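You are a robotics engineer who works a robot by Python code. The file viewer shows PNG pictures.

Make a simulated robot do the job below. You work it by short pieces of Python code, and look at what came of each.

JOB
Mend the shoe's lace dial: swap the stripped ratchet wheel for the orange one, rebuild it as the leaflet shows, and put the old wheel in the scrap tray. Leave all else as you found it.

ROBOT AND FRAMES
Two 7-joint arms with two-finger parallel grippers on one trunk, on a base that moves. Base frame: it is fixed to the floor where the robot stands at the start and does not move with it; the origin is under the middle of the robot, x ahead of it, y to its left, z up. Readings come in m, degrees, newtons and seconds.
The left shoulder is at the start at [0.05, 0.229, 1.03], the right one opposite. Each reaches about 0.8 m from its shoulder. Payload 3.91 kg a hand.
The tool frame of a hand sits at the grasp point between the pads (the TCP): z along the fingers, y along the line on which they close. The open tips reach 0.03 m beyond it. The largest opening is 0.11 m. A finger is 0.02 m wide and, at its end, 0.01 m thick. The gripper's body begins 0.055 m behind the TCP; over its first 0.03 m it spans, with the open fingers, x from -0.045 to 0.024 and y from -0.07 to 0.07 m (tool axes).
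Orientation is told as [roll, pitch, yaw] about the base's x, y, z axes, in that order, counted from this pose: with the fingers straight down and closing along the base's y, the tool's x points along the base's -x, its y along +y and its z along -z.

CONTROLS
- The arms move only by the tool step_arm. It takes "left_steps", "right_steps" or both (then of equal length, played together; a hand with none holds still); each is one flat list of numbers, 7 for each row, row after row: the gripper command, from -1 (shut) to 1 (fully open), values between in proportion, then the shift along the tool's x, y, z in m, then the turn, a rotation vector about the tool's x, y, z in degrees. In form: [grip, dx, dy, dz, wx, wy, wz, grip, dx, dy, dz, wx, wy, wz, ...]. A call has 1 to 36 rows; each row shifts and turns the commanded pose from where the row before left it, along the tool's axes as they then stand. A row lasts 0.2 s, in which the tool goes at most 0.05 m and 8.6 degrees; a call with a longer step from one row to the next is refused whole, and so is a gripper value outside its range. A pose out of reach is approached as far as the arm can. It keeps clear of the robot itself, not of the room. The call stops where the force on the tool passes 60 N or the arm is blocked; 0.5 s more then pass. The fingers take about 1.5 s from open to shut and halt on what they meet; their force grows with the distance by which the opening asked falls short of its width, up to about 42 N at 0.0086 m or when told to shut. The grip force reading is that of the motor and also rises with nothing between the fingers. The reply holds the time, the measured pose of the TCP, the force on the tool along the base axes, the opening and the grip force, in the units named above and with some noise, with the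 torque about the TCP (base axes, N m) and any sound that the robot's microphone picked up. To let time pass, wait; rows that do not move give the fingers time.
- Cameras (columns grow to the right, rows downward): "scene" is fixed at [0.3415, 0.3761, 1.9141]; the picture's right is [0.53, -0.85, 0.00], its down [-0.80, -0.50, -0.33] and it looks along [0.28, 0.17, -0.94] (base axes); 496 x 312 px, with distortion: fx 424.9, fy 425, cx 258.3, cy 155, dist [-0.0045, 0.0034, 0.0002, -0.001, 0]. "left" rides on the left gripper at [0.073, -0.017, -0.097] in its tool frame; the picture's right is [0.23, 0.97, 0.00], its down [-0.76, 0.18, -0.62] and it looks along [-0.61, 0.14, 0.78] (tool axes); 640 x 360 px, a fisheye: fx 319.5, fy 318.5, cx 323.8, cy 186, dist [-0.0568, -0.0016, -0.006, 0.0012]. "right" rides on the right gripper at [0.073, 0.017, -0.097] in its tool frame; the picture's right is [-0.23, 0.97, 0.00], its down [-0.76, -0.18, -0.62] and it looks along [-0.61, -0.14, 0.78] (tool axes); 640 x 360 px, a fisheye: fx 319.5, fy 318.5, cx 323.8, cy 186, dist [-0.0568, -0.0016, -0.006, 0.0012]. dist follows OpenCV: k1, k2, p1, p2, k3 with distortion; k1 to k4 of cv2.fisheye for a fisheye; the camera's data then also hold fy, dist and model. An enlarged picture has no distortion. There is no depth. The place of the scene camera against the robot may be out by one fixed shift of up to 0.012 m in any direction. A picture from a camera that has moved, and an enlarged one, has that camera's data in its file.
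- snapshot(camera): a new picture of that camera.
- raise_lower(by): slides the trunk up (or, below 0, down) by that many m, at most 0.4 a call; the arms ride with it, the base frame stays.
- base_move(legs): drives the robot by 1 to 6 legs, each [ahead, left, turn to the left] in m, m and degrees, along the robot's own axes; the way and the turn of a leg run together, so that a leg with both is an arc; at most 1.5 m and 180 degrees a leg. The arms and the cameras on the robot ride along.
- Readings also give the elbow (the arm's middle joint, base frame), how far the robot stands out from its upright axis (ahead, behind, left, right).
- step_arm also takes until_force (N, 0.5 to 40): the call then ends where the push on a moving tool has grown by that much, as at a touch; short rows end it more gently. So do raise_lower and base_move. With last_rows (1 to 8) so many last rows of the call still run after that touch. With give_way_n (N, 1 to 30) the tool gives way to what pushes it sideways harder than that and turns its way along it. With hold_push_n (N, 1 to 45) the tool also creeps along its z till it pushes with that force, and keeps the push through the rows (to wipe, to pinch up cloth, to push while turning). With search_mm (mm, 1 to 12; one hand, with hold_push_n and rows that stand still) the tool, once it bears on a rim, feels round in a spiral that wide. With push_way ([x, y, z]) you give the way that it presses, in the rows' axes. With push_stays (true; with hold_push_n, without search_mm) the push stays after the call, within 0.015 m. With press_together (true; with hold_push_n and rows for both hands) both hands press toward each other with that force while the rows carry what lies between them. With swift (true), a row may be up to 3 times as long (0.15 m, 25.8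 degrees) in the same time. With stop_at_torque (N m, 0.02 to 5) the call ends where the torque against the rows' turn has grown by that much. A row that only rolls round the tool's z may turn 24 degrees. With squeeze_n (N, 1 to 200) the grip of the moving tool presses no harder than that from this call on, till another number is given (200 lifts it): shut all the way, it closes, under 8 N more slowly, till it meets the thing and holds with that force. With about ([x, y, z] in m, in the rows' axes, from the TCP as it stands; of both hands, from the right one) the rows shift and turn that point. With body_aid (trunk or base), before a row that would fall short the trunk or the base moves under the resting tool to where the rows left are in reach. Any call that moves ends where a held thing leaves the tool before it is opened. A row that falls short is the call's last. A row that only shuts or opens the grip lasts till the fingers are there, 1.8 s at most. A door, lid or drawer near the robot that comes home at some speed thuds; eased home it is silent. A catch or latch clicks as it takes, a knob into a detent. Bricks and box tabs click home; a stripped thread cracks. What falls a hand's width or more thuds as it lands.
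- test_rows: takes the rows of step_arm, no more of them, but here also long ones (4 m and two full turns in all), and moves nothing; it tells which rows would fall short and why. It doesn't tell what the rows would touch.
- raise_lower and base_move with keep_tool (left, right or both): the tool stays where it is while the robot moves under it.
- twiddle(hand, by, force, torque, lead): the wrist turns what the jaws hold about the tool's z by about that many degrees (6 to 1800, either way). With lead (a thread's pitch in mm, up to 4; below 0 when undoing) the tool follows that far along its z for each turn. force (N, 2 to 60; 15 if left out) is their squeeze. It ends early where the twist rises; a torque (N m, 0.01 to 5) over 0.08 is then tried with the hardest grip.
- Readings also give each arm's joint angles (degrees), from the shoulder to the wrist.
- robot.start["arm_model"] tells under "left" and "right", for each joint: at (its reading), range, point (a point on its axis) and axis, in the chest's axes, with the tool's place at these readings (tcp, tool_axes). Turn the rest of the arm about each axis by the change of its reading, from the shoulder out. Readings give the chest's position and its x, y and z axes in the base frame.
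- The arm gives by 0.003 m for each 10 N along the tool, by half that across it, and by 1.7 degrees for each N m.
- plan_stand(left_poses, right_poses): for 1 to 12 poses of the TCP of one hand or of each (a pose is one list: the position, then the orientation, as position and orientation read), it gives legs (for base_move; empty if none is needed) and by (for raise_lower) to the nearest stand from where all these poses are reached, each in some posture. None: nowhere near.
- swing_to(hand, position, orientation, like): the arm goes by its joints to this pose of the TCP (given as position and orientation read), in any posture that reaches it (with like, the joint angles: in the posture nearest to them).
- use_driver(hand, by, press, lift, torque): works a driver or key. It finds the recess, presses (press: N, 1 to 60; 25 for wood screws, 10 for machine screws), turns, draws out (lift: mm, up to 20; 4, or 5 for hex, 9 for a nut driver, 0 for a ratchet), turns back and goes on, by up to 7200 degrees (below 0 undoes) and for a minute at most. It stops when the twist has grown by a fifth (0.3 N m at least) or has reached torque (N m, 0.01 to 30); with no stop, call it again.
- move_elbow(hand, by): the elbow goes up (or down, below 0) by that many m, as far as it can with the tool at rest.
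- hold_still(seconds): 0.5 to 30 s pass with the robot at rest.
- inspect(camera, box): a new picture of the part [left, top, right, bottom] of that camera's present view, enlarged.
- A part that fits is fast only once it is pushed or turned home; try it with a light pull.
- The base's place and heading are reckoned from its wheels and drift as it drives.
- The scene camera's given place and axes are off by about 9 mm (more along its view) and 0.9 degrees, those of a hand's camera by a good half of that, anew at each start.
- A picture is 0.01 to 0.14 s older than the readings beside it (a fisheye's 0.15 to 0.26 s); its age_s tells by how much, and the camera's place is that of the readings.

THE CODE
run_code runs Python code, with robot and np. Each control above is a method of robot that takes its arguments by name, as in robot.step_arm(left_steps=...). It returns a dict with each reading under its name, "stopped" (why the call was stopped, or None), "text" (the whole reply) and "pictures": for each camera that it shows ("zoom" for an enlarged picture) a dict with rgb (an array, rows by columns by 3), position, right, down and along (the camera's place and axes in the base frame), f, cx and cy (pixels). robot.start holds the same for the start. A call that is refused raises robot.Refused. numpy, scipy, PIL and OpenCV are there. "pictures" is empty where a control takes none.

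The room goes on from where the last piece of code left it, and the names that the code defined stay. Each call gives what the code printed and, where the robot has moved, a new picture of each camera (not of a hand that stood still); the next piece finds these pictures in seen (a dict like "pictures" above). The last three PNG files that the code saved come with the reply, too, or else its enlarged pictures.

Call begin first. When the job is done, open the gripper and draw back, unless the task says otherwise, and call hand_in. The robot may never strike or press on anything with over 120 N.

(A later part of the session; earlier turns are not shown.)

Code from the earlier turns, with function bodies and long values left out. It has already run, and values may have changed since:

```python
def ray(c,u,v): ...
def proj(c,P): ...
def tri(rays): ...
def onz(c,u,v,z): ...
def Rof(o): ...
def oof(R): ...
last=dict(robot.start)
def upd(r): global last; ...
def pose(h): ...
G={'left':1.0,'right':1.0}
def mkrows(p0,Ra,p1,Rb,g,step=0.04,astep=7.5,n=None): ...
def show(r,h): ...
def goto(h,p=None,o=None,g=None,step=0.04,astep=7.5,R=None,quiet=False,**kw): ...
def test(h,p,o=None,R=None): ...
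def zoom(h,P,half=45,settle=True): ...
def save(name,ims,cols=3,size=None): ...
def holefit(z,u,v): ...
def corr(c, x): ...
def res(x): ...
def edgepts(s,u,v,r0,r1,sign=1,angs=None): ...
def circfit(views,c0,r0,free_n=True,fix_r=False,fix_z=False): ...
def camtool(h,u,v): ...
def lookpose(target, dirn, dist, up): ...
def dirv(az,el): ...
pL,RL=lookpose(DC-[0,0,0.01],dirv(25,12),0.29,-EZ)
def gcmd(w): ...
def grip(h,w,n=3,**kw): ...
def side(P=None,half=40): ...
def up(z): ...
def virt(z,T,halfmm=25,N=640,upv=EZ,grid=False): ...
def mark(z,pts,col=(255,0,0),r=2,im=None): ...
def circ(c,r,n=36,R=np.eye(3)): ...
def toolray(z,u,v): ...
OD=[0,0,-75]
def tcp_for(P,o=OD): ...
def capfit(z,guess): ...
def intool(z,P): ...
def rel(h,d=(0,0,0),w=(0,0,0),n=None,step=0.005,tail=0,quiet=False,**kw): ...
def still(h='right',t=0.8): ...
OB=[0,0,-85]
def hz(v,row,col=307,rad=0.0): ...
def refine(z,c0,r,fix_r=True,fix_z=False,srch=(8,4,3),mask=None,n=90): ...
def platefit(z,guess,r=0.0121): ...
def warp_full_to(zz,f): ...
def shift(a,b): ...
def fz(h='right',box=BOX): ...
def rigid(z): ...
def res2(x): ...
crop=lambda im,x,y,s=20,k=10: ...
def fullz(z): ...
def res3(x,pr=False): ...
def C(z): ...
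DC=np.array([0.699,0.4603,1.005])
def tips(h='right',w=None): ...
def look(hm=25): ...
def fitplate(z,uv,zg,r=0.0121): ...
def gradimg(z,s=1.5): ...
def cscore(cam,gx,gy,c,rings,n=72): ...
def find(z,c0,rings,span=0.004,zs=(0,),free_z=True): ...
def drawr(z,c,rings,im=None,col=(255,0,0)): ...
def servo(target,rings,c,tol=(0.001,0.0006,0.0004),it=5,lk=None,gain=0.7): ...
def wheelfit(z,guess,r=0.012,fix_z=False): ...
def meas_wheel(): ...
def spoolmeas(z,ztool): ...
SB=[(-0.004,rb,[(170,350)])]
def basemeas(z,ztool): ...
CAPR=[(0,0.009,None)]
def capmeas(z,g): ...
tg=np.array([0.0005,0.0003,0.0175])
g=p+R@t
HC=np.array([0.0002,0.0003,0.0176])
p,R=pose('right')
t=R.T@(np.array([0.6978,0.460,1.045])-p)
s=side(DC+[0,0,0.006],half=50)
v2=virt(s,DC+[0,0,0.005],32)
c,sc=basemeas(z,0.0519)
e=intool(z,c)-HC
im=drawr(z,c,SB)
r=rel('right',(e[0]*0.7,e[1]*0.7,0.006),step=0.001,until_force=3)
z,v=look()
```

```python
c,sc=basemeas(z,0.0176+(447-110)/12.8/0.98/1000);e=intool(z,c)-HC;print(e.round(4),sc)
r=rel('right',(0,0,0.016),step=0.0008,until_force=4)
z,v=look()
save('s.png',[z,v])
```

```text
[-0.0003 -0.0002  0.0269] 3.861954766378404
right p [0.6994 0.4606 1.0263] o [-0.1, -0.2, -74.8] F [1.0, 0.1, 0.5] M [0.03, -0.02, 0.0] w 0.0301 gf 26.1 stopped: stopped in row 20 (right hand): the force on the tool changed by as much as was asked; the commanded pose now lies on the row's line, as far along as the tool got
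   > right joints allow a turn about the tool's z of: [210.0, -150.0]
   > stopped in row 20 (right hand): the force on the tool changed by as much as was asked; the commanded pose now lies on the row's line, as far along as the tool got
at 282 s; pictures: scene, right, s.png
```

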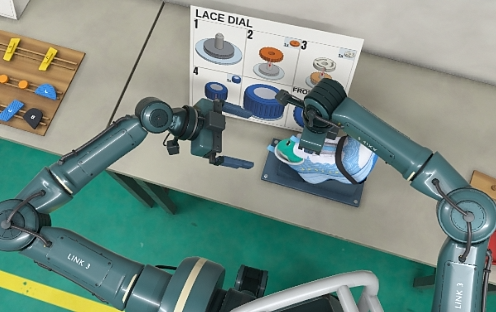

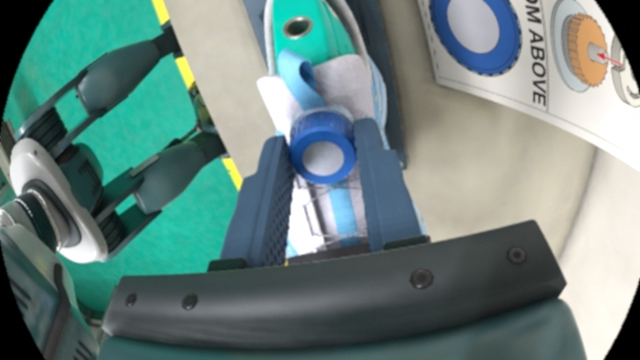

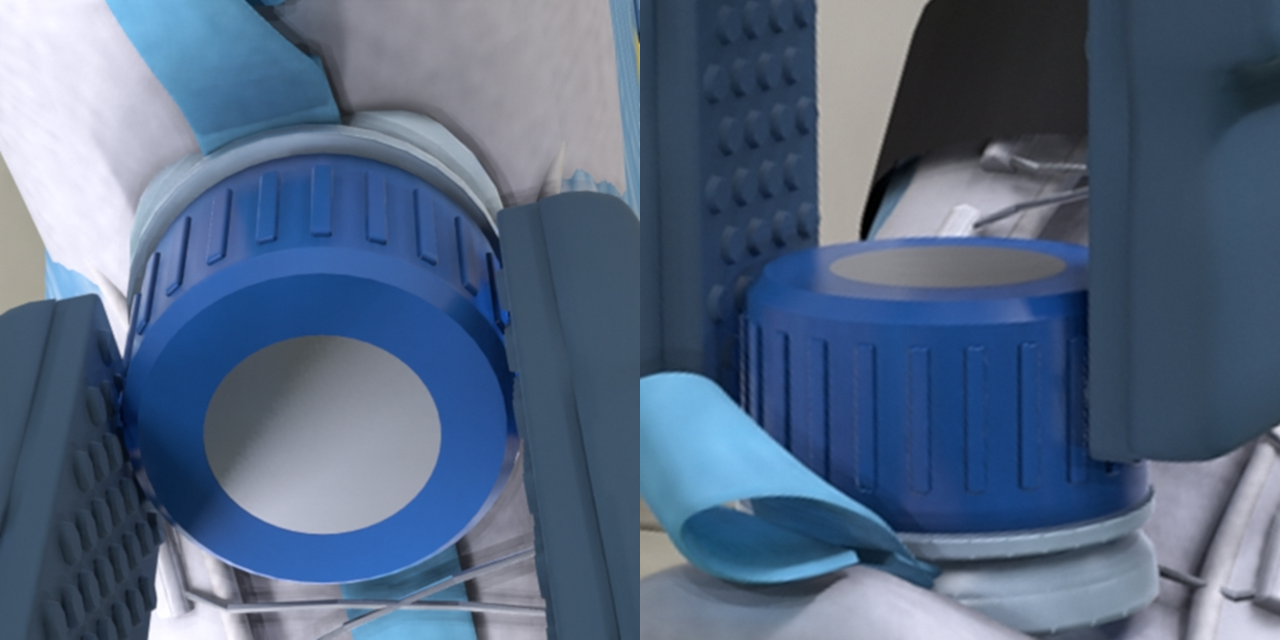

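```python
for F in (8,14,20):
    r=upd(robot.step_arm(right_steps=[-1,0,0,0,0,0,0]*8,hold_push_n=F));show(r,'right')
    if 'heard' in r['text']: break
z,v=look()
save('s.png',[z,v])
```

```text
right p [0.6975 0.4614 1.0259] o [-0.1, 0.0, -74.9] F [-0.4, 0.8, 7.9] M [0.03, 0.01, -0.01] w 0.0301 gf 26.7 stopped: None
   > right joints allow a turn about the tool's z of: [210.0, -150.0]
   > heard: snap
at 284 s; pictures: scene, s.png
```

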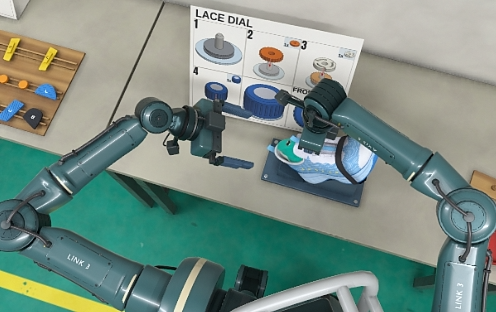

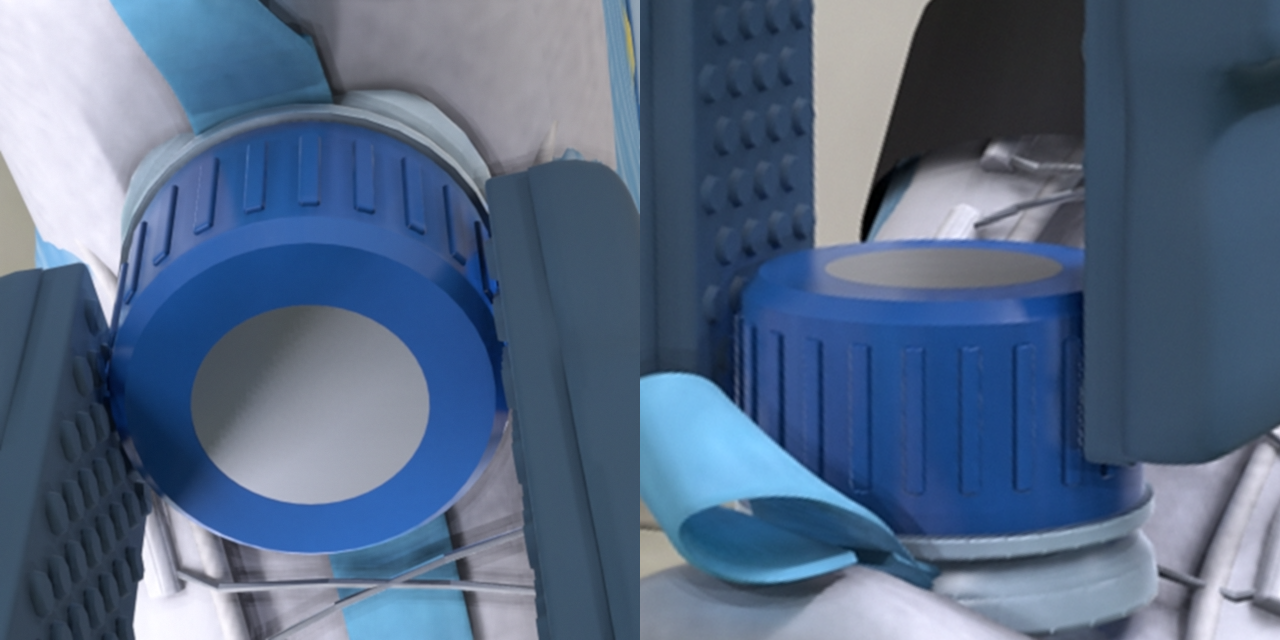

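```python
still(t=1.0)
for i in range(8):
    r=rel('right',(0,0,-0.0004),n=1,tail=4)
    if r['right_contact_force'][2]<-1.8 or 'heard' in r['text']: break
still(t=1.0)
z,v=look()
save('s.png',[z,v])
```

```text
right p [0.6975 0.4614 1.0259] o [-0.1, 0.0, -74.9] F [-0.9, 1.4, 9.0] M [0.04, 0.04, 0.0] w 0.0301 gf 26.0 stopped: None
right p [0.6975 0.4613 1.0259] o [0.1, 0.2, -74.9] F [-1.0, 1.6, 5.5] M [-0.01, 0.01, -0.03] w 0.0301 gf 26.3 stopped: None
   > right joints allow a turn about the tool's z of: [210.0, -150.0]
right p [0.6975 0.4613 1.0259] o [0.1, 0.2, -74.9] F [-0.4, 1.2, 5.7] M [0.0, 0.02, -0.03] w 0.0301 gf 26.3 stopped: None
   > right joints allow a turn about the tool's z of: [210.0, -150.0]
right p [0.6975 0.4613 1.0259] o [0.1, 0.2, -74.9] F [-0.4, 1.3, 4.0] M [-0.03, 0.05, -0.04] w 0.0301 gf 27.0 stopped: None
   > right joints allow a turn about the tool's z of: [210.0, -150.0]
right p [0.6975 0.4613 1.0259] o [0.1, 0.2, -74.9] F [-0.2, 1.8, 4.3] M [0.06, 0.01, -0.02] w 0.0301 gf 26.5 stopped: None
   > right joints allow a turn about the tool's z of: [210.0, -150.0]
right p [0.6975 0.4613 1.0259] o [0.1, 0.2, -74.9] F [0.2, 1.3, 4.5] M [0.03, 0.02, -0.05] w 0.0301 gf 25.8 stopped: None
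   > right joints allow a turn about the tool's z of: [210.0, -150.0]
right p [0.6975 0.4613 1.0259] o [0.1, 0.2, -74.9] F [-0.6, 1.9, 4.0] M [0.07, 0.06, -0.03] w 0.0301 gf 25.3 stopped: None
   > right joints allow a turn about the tool's z of: [210.0, -150.0]
right p [0.6975 0.4613 1.0259] o [0.0, 0.2, -74.9] F [0.7, 2.5, 2.9] M [0.05, 0.03, -0.02] w 0.0301 gf 26.5 stopped: None
   > right joints allow a turn about the tool's z of: [210.0, -150.0]
right p [0.6975 0.4613 1.0259] o [0.0, 0.2, -74.9] F [-0.4, 2.3, 3.2] M [0.08, 0.07, -0.03] w 0.0301 gf 26.4 stopped: None
   > right joints allow a turn about the tool's z of: [210.0, -150.0]
right p [0.6975 0.4613 1.0259] o [0.0, 0.2, -74.9] F [-0.5, 2.7, 3.1] M [0.1, 0.04, 0.0] w 0.0301 gf 26.5 stopped: None
at 295 s; pictures: scene, s.png
```

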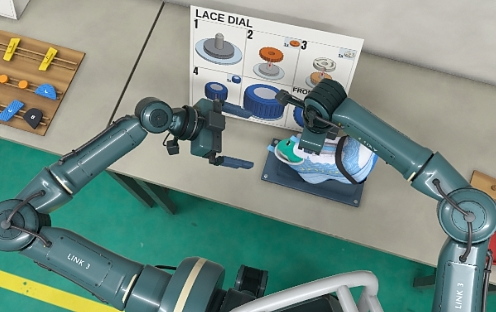

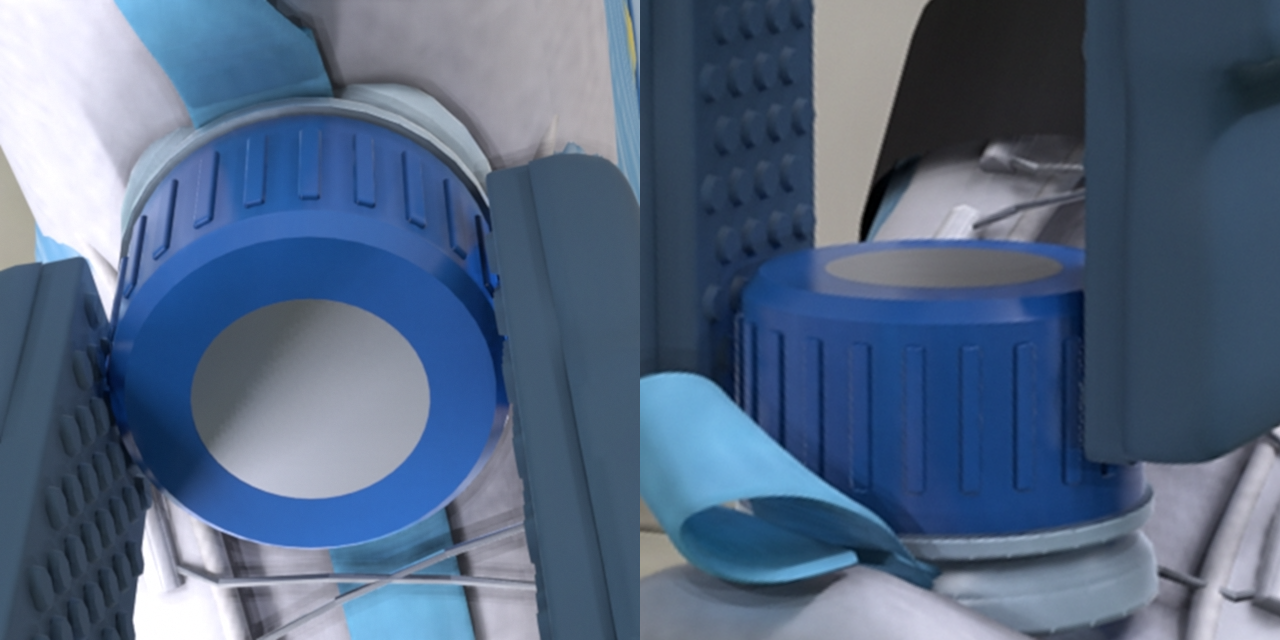

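```python
for i in range(14):
    F=np.array(last['right_contact_force']);p,R=pose('right');ft=R.T@F
    lat=np.where(np.abs(ft[:2])>1.5,np.sign(ft[:2])*0.0002,0)
    r=rel('right',(lat[0],lat[1],-0.0004),n=1,tail=4,quiet=True)
    print(r['right_position'],r['right_contact_force'],[l for l in r['text'].split('\n') if 'heard' in l])
    if r['right_contact_force'][2]<-1.8 or 'heard' in r['text'] or r['right_position'][2]>1.029: break
still(t=1.0)
z,v=look()
save('s.png',[z,v])
```

```text
[0.6975, 0.4613, 1.0259] [-0.5, 3.1, 0.3] []
[0.6975, 0.4613, 1.0259] [-0.5, 2.7, 1.5] []
[0.6976, 0.4613, 1.0259] [-1.3, 3.1, -1.5] []
[0.6976, 0.4613, 1.0259] [-0.9, 2.1, -1.8] []
[0.6976, 0.4613, 1.0259] [-0.4, 3.9, -1.4] []
[0.6976, 0.4614, 1.026] [-1.0, 0.5, -5.2] []
right p [0.6976 0.4614 1.026 ] o [0.0, 0.0, -74.9] F [-1.1, -0.2, -5.5] M [0.0, 0.03, -0.02] w 0.0301 gf 26.4 stopped: None
at 303 s; pictures: scene, s.png
```

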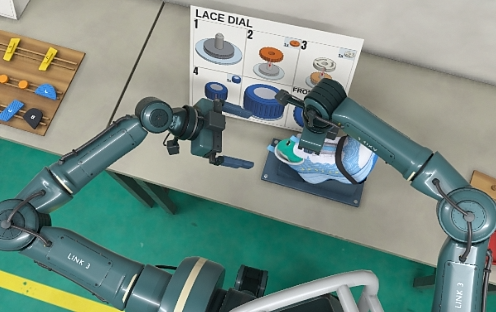

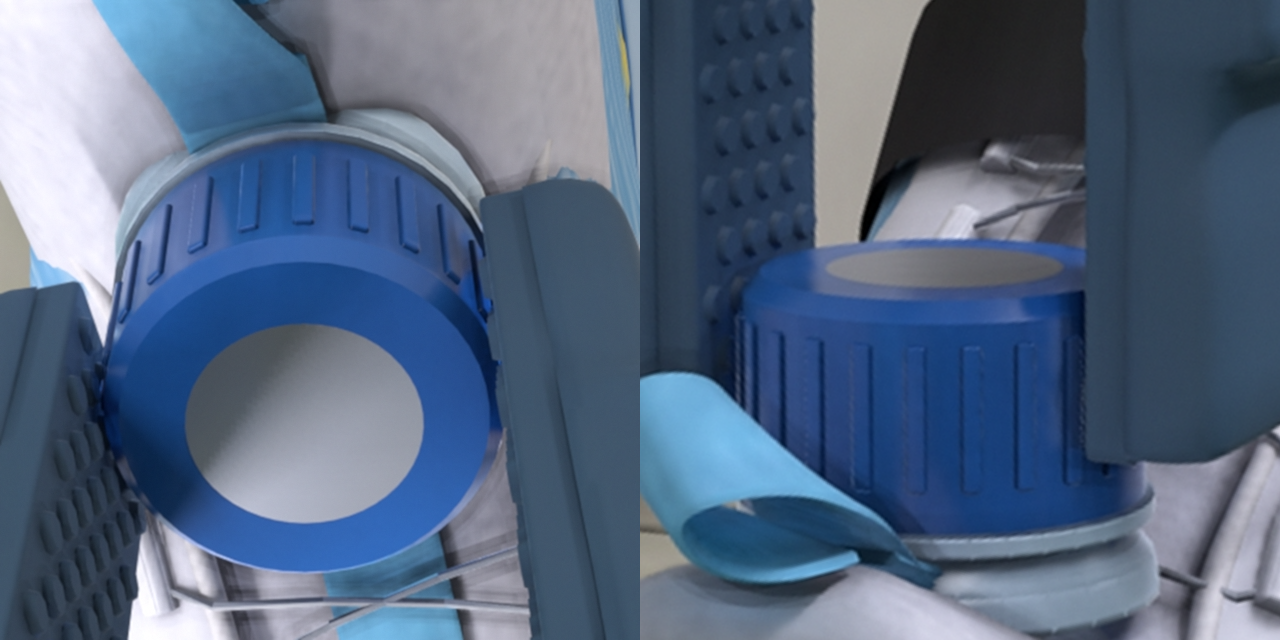

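```python
for i in range(10):
    r=rel('right',(0,0,0.0004),n=1,tail=4,quiet=True)
    print(r['right_position'],r['right_contact_force'],[l for l in r['text'].split('\n') if 'heard' in l])
    if r['right_contact_force'][2]>0.3: break
r=grip('right',0.048)
r=rel('right',(0,0,-0.03),step=0.003,until_force=4)
z,v=look()
save('s.png',[z,v])
```

```text
[0.6976, 0.4614, 1.026] [-1.0, -0.1, -5.1] []
[0.6976, 0.4614, 1.026] [-0.8, -1.2, -6.1] []
[0.6975, 0.4614, 1.026] [-0.6, -1.0, -3.8] []
[0.6975, 0.4614, 1.0259] [-0.2, -0.4, -0.1] []
[0.6975, 0.4614, 1.0259] [-0.5, 0.4, -0.3] []
[0.6975, 0.4614, 1.0259] [0.4, 0.5, 2.3] []
right p [0.6977 0.4614 1.0243] o [0.1, 0.1, -74.9] F [-0.6, 0.2, 0.1] M [0.01, 0.0, 0.02] w 0.0481 gf 0.2 stopped: None
   > right joints allow a turn about the tool's z of: [210.0, -150.0]
right p [0.6976 0.4609 1.0543] o [0.1, 0.0, -74.9] F [-1.3, -0.5, -0.6] M [-0.01, -0.01, -0.01] w 0.0481 gf 0.1 stopped: None
   > right joints allow a turn about the tool's z of: [210.0, -150.0]
at 314 s; pictures: scene, right, s.png
```

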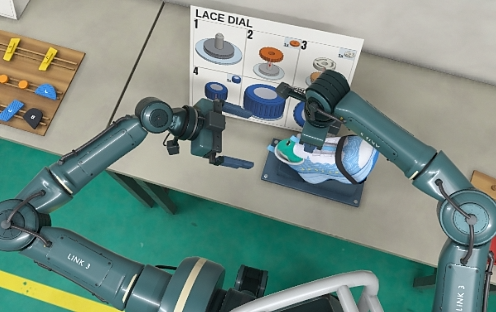

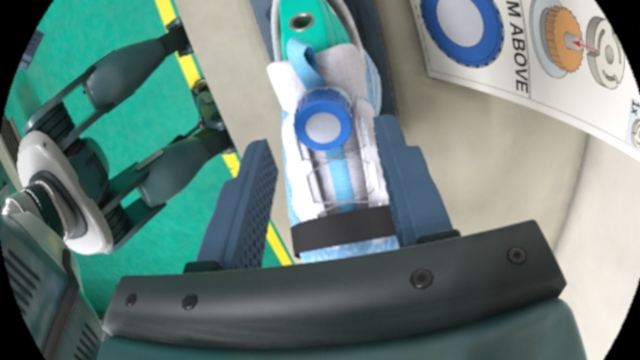

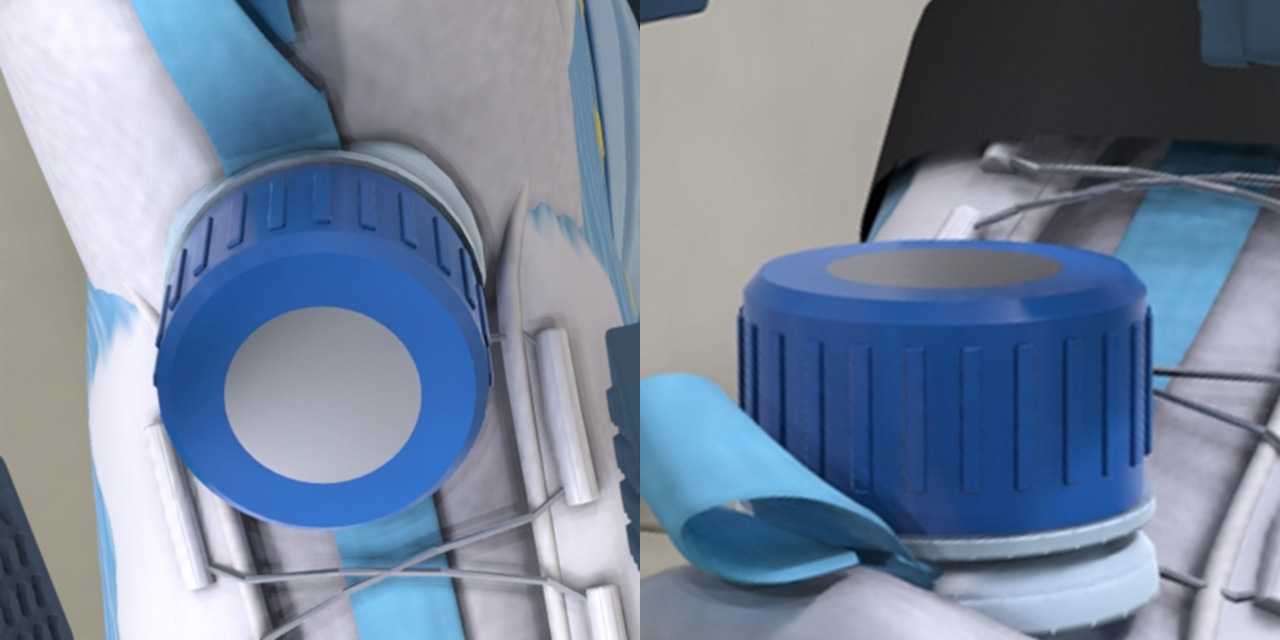

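```python
r=goto('right',[0.70,0.459,1.19],OD,step=0.025)
r=goto('right',[0.68,0.14,1.22],[0,0,-20],g=1.0)
r=goto('left',pL+dirv(25,50)*0.12,R=RL,step=0.03)
r=goto('left',[0.48,0.70,1.25],[0,-10,0],step=0.03)
upd(robot.hold_still(seconds=1))
zt=zoom('right',[0.85,-0.02,0.81],half=80)
a=robot.inspect(camera='scene',box=[255,120,390,215])['pictures']['zoom']
b=robot.inspect(camera='scene',box=[400,150,496,280])['pictures']['zoom']
save('s.png',[zt,a,b])
```

```text
right p [0.6991 0.4594 1.1901] o [0.0, 0.1, -74.9] F [0.5, 0.0, 1.0] M [0.0, 0.01, 0.0] w 0.0481 gf 0.0 stopped: None
   > right joints allow a turn about the tool's z of: [210.0, -140.0]
right p [0.6819 0.1414 1.2242] o [0.0, 0.0, -19.8] F [-0.9, 1.5, -0.7] M [-0.02, 0.04, 0.01] w 0.1094 gf 0.0 stopped: None
   > right joints allow a turn about the tool's z of: [280.0, -80.0]
left p [0.5483 0.6454 1.1602] o [-5.9, -55.6, -49.5] F [0.0, -0.8, 0.4] M [-0.03, 0.01, 0.01] w 0.1098 gf 0.0 stopped: None
   > left joints allow a turn about the tool's z of: [130.0, -210.0]
left p [0.4813 0.7013 1.2492] o [-0.3, -10.2, 0.0] F [-0.3, 1.0, -0.8] M [0.0, -0.01, 0.0] w 0.1098 gf 0.0 stopped: None
   > left joints allow a turn about the tool's z of: [180.0, -180.0]
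at 323 s; pictures: scene, right, left, s.png
```

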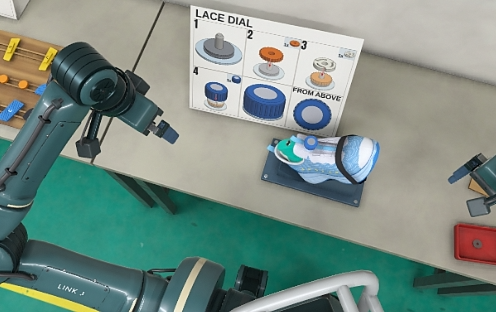

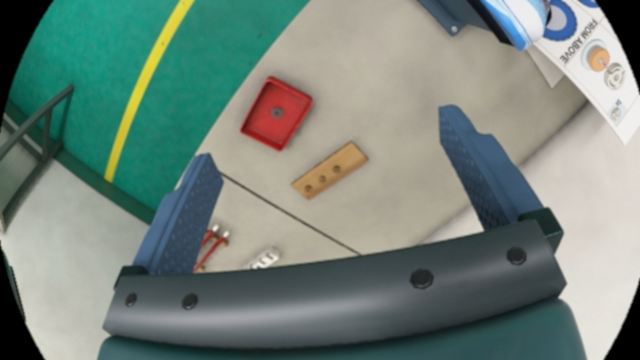

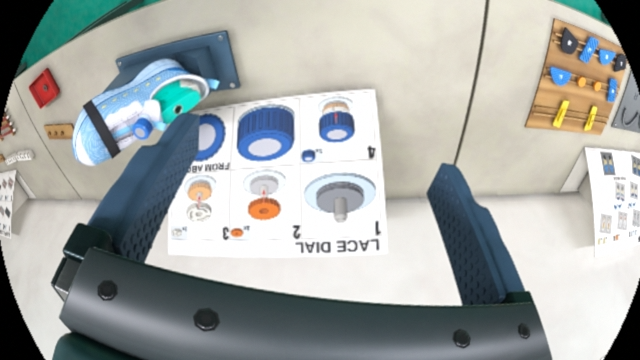

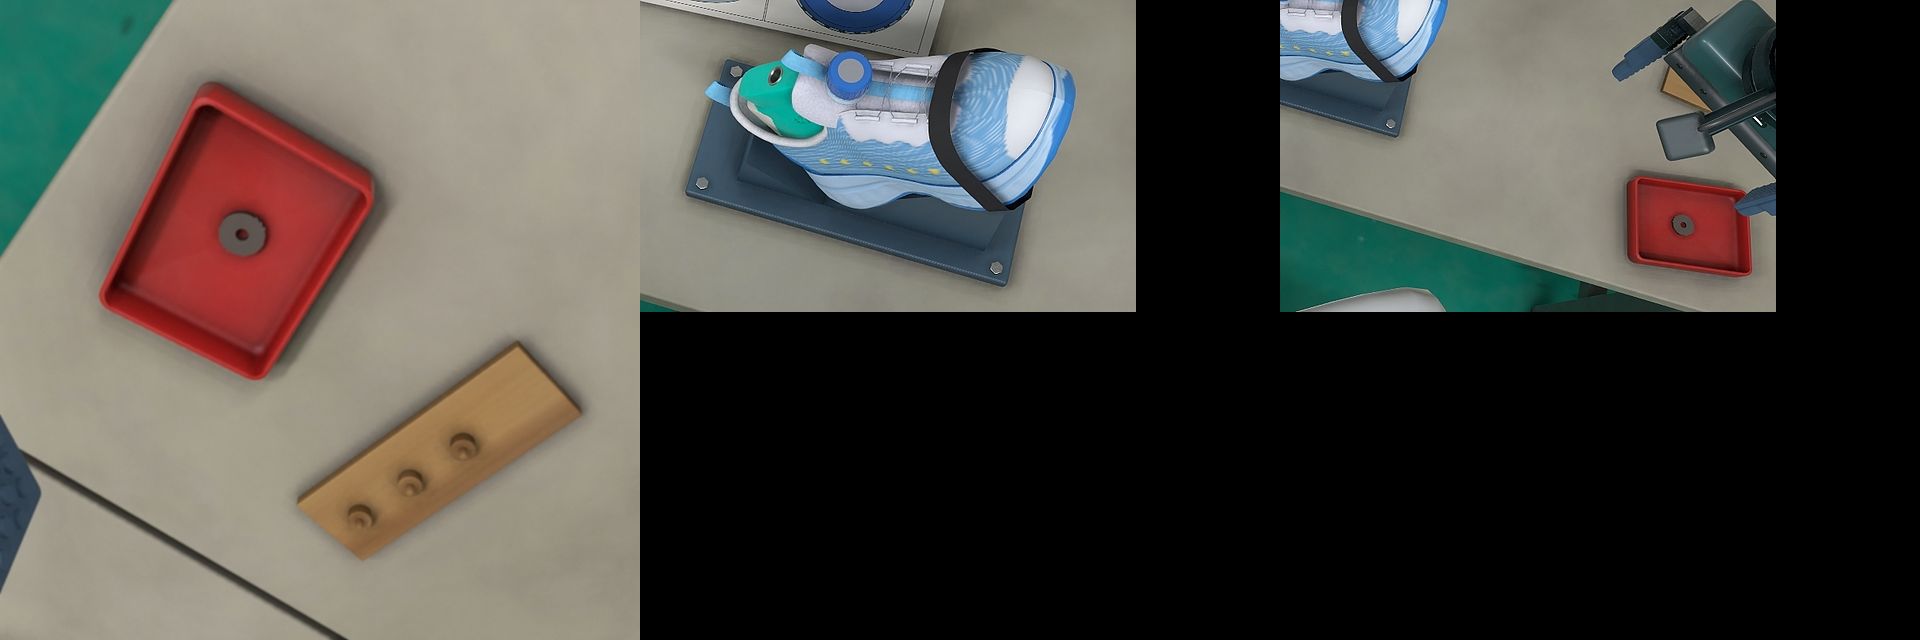

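Request:
hand_in()

```text
Handed in.
```

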